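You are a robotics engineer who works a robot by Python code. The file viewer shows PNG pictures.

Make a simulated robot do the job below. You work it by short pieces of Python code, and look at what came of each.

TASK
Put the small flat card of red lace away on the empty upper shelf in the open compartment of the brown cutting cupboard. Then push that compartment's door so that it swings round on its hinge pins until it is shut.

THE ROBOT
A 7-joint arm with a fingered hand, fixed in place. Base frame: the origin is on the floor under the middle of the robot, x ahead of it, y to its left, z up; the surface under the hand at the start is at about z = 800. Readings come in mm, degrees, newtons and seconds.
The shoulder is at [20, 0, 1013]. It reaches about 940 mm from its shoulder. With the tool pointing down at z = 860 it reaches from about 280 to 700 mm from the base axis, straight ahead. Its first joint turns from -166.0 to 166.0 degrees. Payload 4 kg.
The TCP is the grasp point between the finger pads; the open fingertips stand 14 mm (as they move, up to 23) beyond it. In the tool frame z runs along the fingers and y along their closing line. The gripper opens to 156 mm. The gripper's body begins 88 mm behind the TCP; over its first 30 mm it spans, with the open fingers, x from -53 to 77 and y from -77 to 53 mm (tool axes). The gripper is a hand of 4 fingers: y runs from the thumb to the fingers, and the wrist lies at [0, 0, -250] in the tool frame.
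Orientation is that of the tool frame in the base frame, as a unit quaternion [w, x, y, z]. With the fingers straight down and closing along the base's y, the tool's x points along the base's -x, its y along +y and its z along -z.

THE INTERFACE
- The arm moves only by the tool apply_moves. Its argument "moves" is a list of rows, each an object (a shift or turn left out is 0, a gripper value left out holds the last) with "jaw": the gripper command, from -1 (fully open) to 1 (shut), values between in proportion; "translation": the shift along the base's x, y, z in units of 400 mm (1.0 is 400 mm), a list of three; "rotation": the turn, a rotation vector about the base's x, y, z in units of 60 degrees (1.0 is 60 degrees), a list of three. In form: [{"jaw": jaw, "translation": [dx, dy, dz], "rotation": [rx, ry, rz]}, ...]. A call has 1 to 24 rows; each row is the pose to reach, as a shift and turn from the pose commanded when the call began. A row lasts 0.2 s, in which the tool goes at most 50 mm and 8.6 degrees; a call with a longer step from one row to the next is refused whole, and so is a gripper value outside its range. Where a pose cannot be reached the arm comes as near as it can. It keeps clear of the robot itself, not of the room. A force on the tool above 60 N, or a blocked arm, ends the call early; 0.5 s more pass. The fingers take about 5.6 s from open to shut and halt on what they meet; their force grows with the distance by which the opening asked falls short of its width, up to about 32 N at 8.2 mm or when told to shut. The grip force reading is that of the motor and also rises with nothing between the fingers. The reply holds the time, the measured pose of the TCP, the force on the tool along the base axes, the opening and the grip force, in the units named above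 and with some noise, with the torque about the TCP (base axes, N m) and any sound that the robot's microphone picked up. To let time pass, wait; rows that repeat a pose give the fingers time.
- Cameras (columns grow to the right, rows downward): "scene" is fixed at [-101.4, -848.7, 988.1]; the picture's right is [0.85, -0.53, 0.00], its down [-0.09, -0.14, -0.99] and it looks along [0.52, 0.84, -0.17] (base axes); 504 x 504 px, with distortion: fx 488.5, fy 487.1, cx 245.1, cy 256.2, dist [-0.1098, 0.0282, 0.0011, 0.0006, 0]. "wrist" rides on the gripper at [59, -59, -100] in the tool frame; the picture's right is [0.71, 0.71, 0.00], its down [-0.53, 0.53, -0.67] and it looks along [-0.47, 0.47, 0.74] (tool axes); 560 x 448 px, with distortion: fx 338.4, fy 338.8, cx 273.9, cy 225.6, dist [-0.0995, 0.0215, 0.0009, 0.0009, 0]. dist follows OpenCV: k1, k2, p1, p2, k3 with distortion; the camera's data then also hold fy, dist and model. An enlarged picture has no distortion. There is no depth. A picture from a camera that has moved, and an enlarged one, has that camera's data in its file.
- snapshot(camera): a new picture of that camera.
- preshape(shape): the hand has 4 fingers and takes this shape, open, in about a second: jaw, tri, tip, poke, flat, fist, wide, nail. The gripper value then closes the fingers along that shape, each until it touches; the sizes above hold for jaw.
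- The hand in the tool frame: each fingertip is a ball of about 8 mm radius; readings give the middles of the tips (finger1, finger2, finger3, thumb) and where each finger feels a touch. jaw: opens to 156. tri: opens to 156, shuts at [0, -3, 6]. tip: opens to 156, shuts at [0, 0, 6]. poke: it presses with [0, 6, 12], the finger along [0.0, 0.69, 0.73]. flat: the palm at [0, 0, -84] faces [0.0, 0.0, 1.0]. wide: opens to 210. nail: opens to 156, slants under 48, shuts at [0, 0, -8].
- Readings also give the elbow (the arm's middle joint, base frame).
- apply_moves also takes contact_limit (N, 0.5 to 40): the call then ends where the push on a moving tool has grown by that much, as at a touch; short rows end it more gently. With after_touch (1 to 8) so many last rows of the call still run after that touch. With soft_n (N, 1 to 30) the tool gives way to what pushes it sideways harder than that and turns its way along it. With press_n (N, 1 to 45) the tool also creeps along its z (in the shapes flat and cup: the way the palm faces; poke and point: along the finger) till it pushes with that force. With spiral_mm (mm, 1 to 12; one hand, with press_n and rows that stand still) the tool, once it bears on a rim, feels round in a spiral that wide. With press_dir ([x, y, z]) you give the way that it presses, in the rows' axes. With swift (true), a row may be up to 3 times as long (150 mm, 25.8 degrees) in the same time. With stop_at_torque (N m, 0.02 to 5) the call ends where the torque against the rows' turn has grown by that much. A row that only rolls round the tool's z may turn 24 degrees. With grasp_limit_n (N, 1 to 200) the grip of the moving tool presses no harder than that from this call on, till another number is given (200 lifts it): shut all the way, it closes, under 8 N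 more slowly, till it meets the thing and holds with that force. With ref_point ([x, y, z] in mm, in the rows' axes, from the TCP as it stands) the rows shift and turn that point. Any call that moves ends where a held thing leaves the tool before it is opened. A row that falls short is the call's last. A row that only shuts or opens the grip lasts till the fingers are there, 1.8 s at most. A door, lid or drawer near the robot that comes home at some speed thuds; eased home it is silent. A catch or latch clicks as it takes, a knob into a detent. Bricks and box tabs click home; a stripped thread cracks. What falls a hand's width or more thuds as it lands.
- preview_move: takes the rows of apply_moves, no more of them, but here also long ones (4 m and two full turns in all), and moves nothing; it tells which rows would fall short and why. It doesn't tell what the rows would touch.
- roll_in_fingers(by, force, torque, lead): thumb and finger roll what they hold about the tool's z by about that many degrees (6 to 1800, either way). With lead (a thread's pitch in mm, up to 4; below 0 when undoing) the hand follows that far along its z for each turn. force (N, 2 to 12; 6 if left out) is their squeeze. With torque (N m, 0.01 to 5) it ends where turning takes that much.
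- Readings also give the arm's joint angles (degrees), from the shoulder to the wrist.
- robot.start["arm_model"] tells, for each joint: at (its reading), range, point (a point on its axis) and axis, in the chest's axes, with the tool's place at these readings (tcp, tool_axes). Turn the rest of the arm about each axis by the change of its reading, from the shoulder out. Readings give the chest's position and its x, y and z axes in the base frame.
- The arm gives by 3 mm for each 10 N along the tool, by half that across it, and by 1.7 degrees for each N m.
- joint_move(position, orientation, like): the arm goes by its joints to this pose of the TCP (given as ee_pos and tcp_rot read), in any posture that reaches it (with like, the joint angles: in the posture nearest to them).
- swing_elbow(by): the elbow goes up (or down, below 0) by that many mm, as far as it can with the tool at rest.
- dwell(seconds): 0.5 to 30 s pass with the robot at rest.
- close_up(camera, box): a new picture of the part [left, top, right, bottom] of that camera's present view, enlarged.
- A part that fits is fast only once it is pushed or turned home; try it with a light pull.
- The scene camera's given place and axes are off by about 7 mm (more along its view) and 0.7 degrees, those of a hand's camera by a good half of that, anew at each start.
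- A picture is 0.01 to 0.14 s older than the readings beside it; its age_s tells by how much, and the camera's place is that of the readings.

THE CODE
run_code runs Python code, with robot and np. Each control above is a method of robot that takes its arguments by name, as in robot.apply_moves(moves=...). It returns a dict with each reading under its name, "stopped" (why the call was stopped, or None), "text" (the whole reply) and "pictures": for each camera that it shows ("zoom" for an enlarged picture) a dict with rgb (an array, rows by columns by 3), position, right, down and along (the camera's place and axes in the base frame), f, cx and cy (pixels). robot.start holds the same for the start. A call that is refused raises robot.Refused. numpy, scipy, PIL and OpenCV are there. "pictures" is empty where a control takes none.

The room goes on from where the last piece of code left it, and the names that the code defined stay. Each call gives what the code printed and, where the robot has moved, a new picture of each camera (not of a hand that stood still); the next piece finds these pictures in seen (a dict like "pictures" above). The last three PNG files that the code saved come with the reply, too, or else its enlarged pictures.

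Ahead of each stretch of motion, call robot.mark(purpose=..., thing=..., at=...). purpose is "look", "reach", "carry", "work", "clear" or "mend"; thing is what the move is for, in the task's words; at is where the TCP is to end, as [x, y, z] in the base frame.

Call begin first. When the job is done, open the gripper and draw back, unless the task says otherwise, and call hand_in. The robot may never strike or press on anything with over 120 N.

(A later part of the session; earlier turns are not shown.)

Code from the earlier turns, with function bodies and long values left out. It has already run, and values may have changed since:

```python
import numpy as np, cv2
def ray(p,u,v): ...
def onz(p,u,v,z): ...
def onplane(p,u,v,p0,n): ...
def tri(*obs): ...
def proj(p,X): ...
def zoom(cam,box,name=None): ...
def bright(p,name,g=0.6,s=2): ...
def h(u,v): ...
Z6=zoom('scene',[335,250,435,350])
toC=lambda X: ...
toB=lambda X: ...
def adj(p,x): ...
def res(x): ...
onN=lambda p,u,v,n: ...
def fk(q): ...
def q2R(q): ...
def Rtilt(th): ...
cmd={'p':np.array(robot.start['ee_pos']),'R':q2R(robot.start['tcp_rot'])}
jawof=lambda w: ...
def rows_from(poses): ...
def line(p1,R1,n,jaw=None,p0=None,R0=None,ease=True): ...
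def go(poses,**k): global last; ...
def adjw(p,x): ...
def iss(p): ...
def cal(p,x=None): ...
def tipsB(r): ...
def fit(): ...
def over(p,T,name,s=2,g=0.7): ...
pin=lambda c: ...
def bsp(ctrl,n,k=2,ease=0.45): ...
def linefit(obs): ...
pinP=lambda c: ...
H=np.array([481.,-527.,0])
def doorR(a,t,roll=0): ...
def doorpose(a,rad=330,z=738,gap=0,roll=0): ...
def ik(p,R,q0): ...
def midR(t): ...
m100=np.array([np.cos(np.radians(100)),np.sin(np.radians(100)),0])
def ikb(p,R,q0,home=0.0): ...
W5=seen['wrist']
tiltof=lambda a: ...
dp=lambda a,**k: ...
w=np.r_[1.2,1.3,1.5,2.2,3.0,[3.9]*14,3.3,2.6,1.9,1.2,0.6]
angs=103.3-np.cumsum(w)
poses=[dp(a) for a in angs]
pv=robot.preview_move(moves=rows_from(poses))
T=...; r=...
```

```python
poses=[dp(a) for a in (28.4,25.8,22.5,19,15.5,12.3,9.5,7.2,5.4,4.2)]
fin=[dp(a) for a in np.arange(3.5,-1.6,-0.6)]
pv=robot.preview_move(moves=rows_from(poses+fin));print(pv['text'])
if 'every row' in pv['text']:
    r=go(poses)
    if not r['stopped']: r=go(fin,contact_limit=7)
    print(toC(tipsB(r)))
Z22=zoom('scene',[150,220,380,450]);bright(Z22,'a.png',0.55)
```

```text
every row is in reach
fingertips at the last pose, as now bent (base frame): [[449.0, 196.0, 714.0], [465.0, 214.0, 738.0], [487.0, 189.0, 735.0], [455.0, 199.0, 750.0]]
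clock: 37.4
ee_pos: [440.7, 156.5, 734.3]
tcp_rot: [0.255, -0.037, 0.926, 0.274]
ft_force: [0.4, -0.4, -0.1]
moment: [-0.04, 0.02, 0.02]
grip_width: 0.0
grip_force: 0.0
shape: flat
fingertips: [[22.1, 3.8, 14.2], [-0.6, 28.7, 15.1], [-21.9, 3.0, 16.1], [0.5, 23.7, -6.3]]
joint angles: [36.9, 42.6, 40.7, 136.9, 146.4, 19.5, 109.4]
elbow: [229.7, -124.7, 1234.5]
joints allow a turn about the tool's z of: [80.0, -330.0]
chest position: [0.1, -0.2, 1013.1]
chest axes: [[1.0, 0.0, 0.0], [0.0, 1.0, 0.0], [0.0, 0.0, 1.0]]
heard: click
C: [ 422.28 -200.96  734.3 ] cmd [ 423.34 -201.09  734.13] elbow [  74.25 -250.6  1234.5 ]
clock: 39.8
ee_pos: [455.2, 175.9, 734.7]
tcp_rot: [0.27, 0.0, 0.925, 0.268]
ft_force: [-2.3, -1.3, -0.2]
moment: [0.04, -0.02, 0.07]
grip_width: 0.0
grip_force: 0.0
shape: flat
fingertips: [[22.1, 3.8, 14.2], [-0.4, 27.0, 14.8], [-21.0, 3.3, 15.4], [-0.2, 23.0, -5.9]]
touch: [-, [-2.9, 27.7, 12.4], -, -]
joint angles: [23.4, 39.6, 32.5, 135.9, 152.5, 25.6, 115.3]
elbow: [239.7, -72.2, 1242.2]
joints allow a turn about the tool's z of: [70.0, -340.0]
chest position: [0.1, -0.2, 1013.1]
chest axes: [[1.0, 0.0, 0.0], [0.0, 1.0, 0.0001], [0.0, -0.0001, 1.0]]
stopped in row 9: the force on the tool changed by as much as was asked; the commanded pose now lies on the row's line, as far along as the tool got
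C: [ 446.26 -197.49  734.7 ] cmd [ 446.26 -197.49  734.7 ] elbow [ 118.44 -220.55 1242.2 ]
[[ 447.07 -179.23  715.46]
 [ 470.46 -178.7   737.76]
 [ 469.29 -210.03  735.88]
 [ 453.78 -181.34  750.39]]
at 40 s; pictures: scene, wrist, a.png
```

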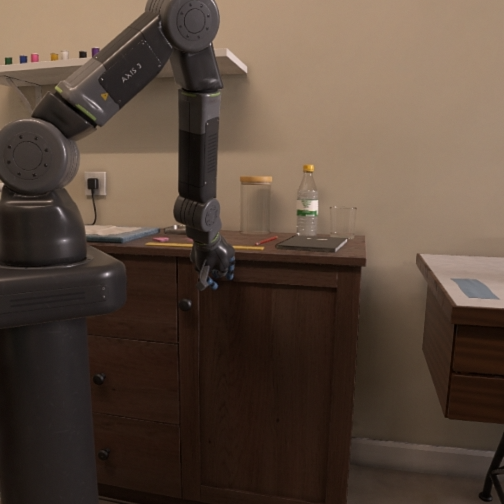

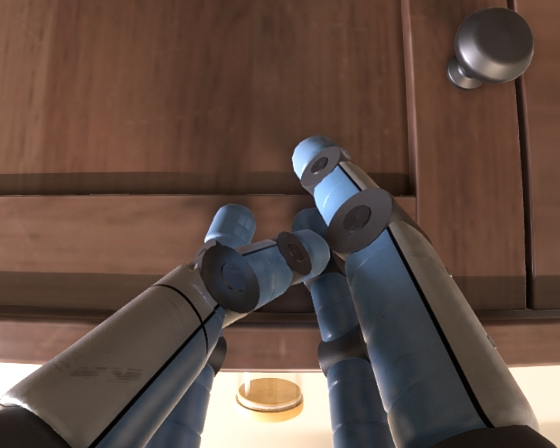

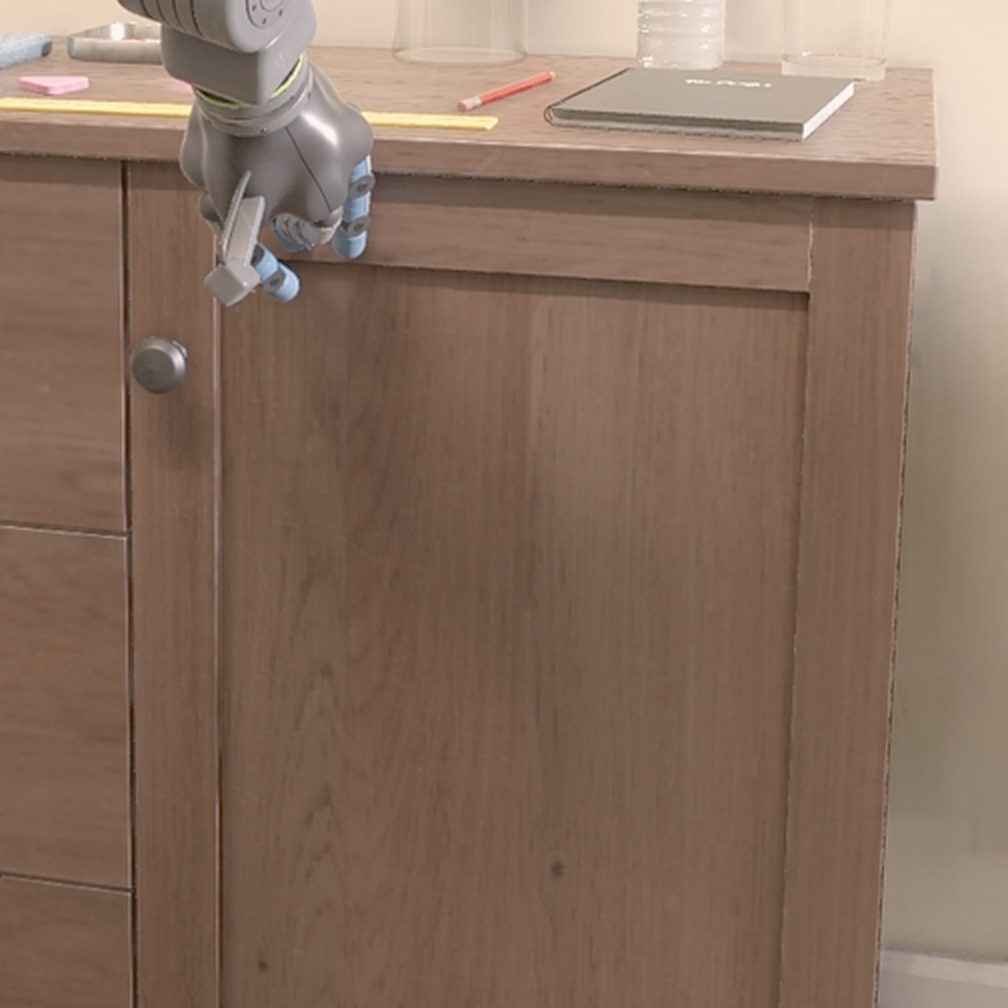

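```python
pE=toB((325,-215,790));RE=doorR(0,20)
poses=line(pE,RE,7,jaw=-1.0)
pv=robot.preview_move(moves=rows_from(poses));print(pv['text'])
if 'every row' in pv['text']:
    robot.mark(purpose='clear',thing="compartment's door",at=[float(v) for v in pE.round()])
    r=go(poses)
    r=robot.preshape(shape='jaw');print(r['text'])
Z23=zoom('scene',[80,150,434,504]);bright(Z23,'a.png',0.55)
Z24=zoom('scene',[140,150,380,290]);bright(Z24,'b.png',0.6)
```

```text
every row is in reach
fingertips at the last pose, as now bent (base frame): [[365.0, 86.0, 771.0], [386.0, 108.0, 782.0], [407.0, 84.0, 781.0], [380.0, 99.0, 801.0]]
clock: 41.7
ee_pos: [381.1, 78.2, 789.9]
tcp_rot: [0.128, 0.0, 0.984, 0.121]
ft_force: [-0.4, 0.2, 0.1]
moment: [0.01, 0.01, 0.0]
grip_width: 0.0
grip_force: 0.1
shape: flat
fingertips: [[22.1, 3.8, 14.2], [-1.6, 28.3, 14.9], [-21.0, 3.3, 15.4], [0.3, 23.5, -7.5]]
joint angles: [63.0, 26.6, 69.8, 141.5, 137.7, -17.0, 130.6]
elbow: [123.7, -125.2, 1296.6]
joints allow a turn about the tool's z of: [60.0, -330.0]
chest position: [0.1, -0.2, 1013.1]
chest axes: [[1.0, 0.0, 0.0], [0.0, 1.0, 0.0], [0.0, 0.0, 1.0]]
C: [ 324.77 -214.18  789.9 ] cmd [ 325. -215.  790.] elbow [  -1.06 -176.   1296.6 ]
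clock: 42.6
ee_pos: [381.3, 78.4, 789.8]
tcp_rot: [0.127, 0.0, 0.984, 0.121]
ft_force: [0.1, -0.3, -0.3]
moment: [0.01, 0.0, -0.01]
grip_width: 156.1
grip_force: 0.1
shape: jaw
fingertips: [[83.6, 0.2, 6.1], [-0.4, 85.0, 7.1], [-84.5, -0.4, 6.8], [0.6, -81.9, 9.6]]
joint angles: [62.9, 26.7, 69.7, 141.5, 137.8, -17.1, 130.6]
elbow: [123.4, -122.6, 1296.4]
chest position: [0.1, -0.2, 1013.1]
chest axes: [[1.0, 0.0, 0.0], [0.0, 1.0, 0.0], [0.0, 0.0, 1.0]]
at 43 s; pictures: scene, wrist, a.png, b.png
```

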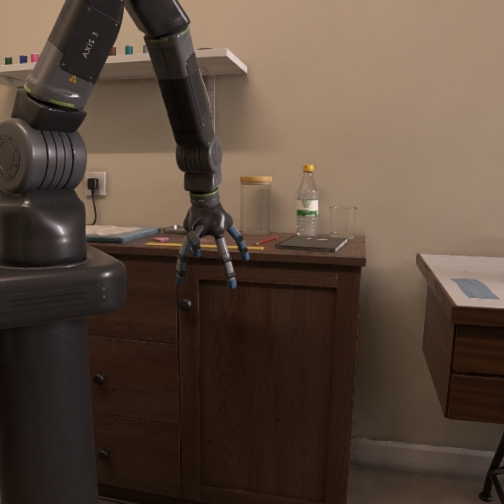

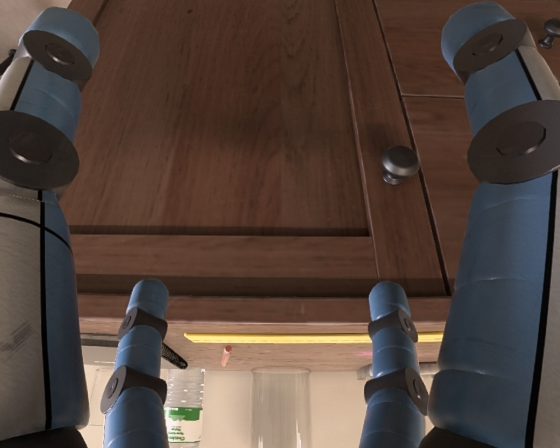

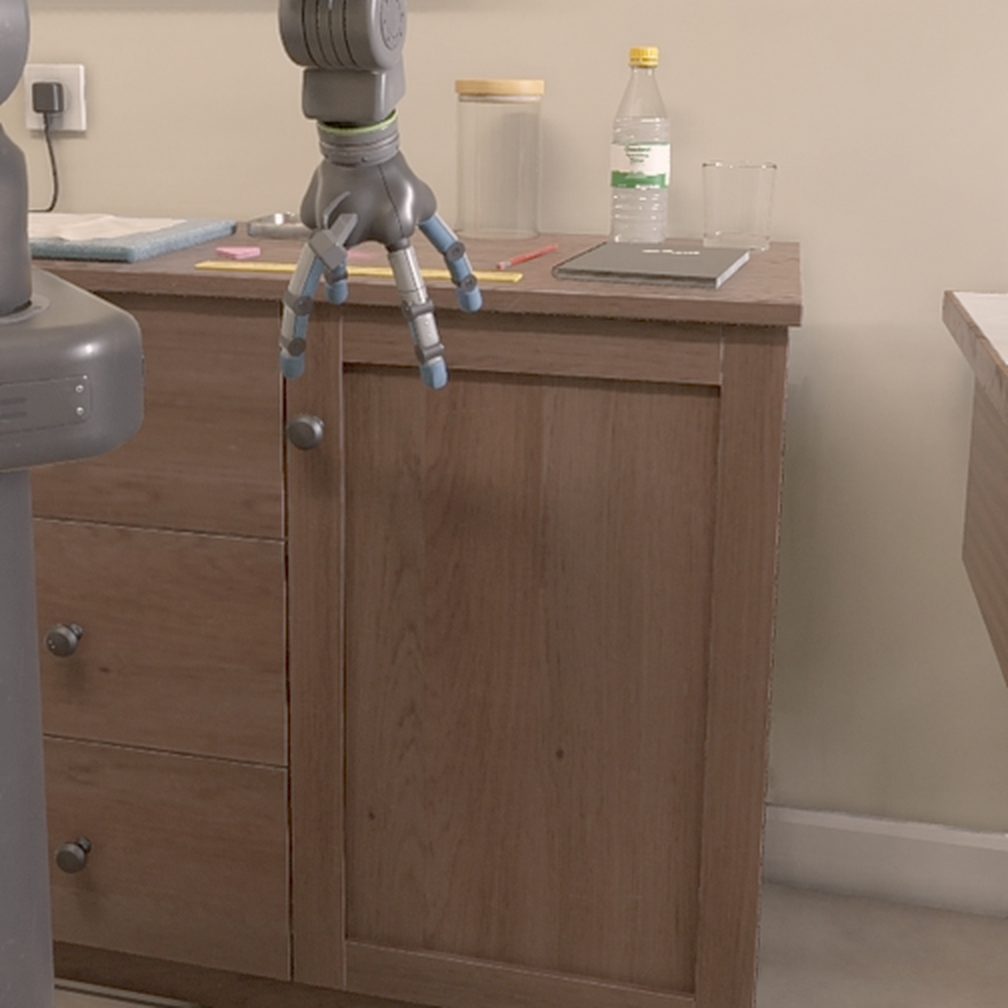

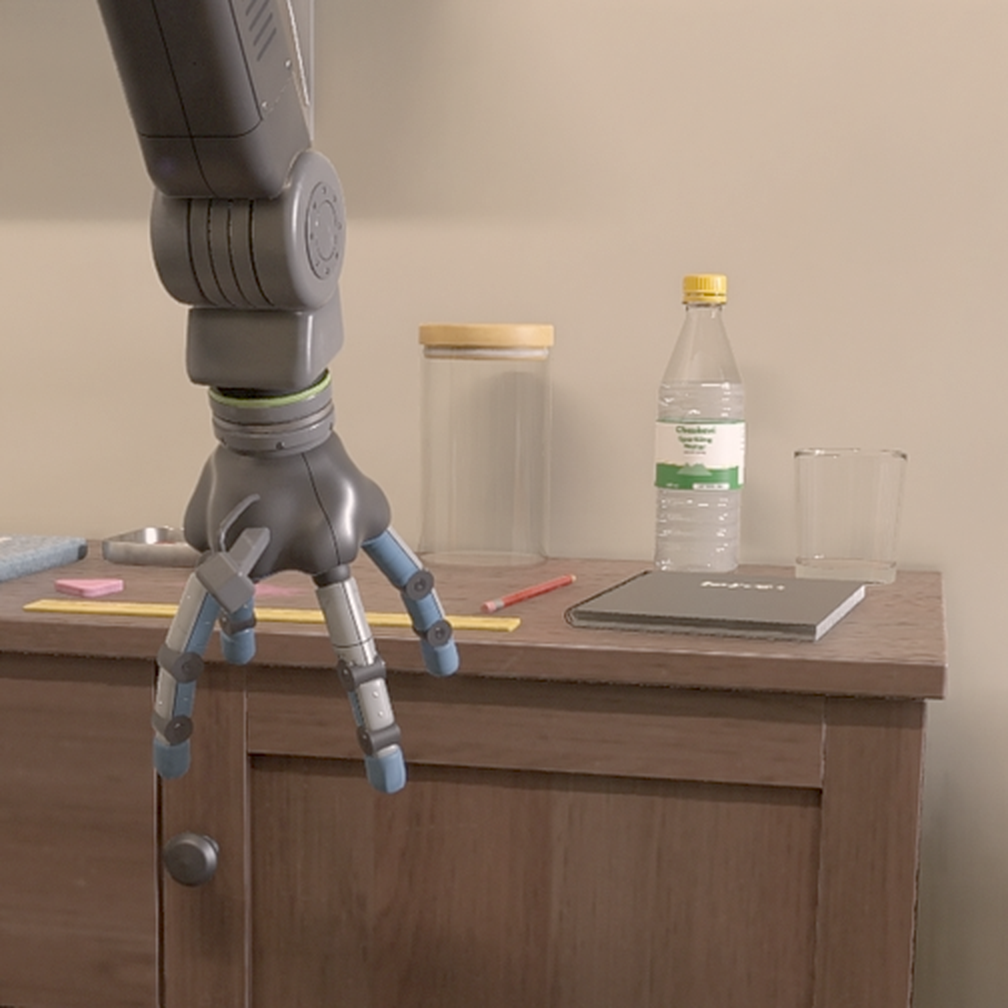

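Request:
hand_in()

```text
Handed in.
```

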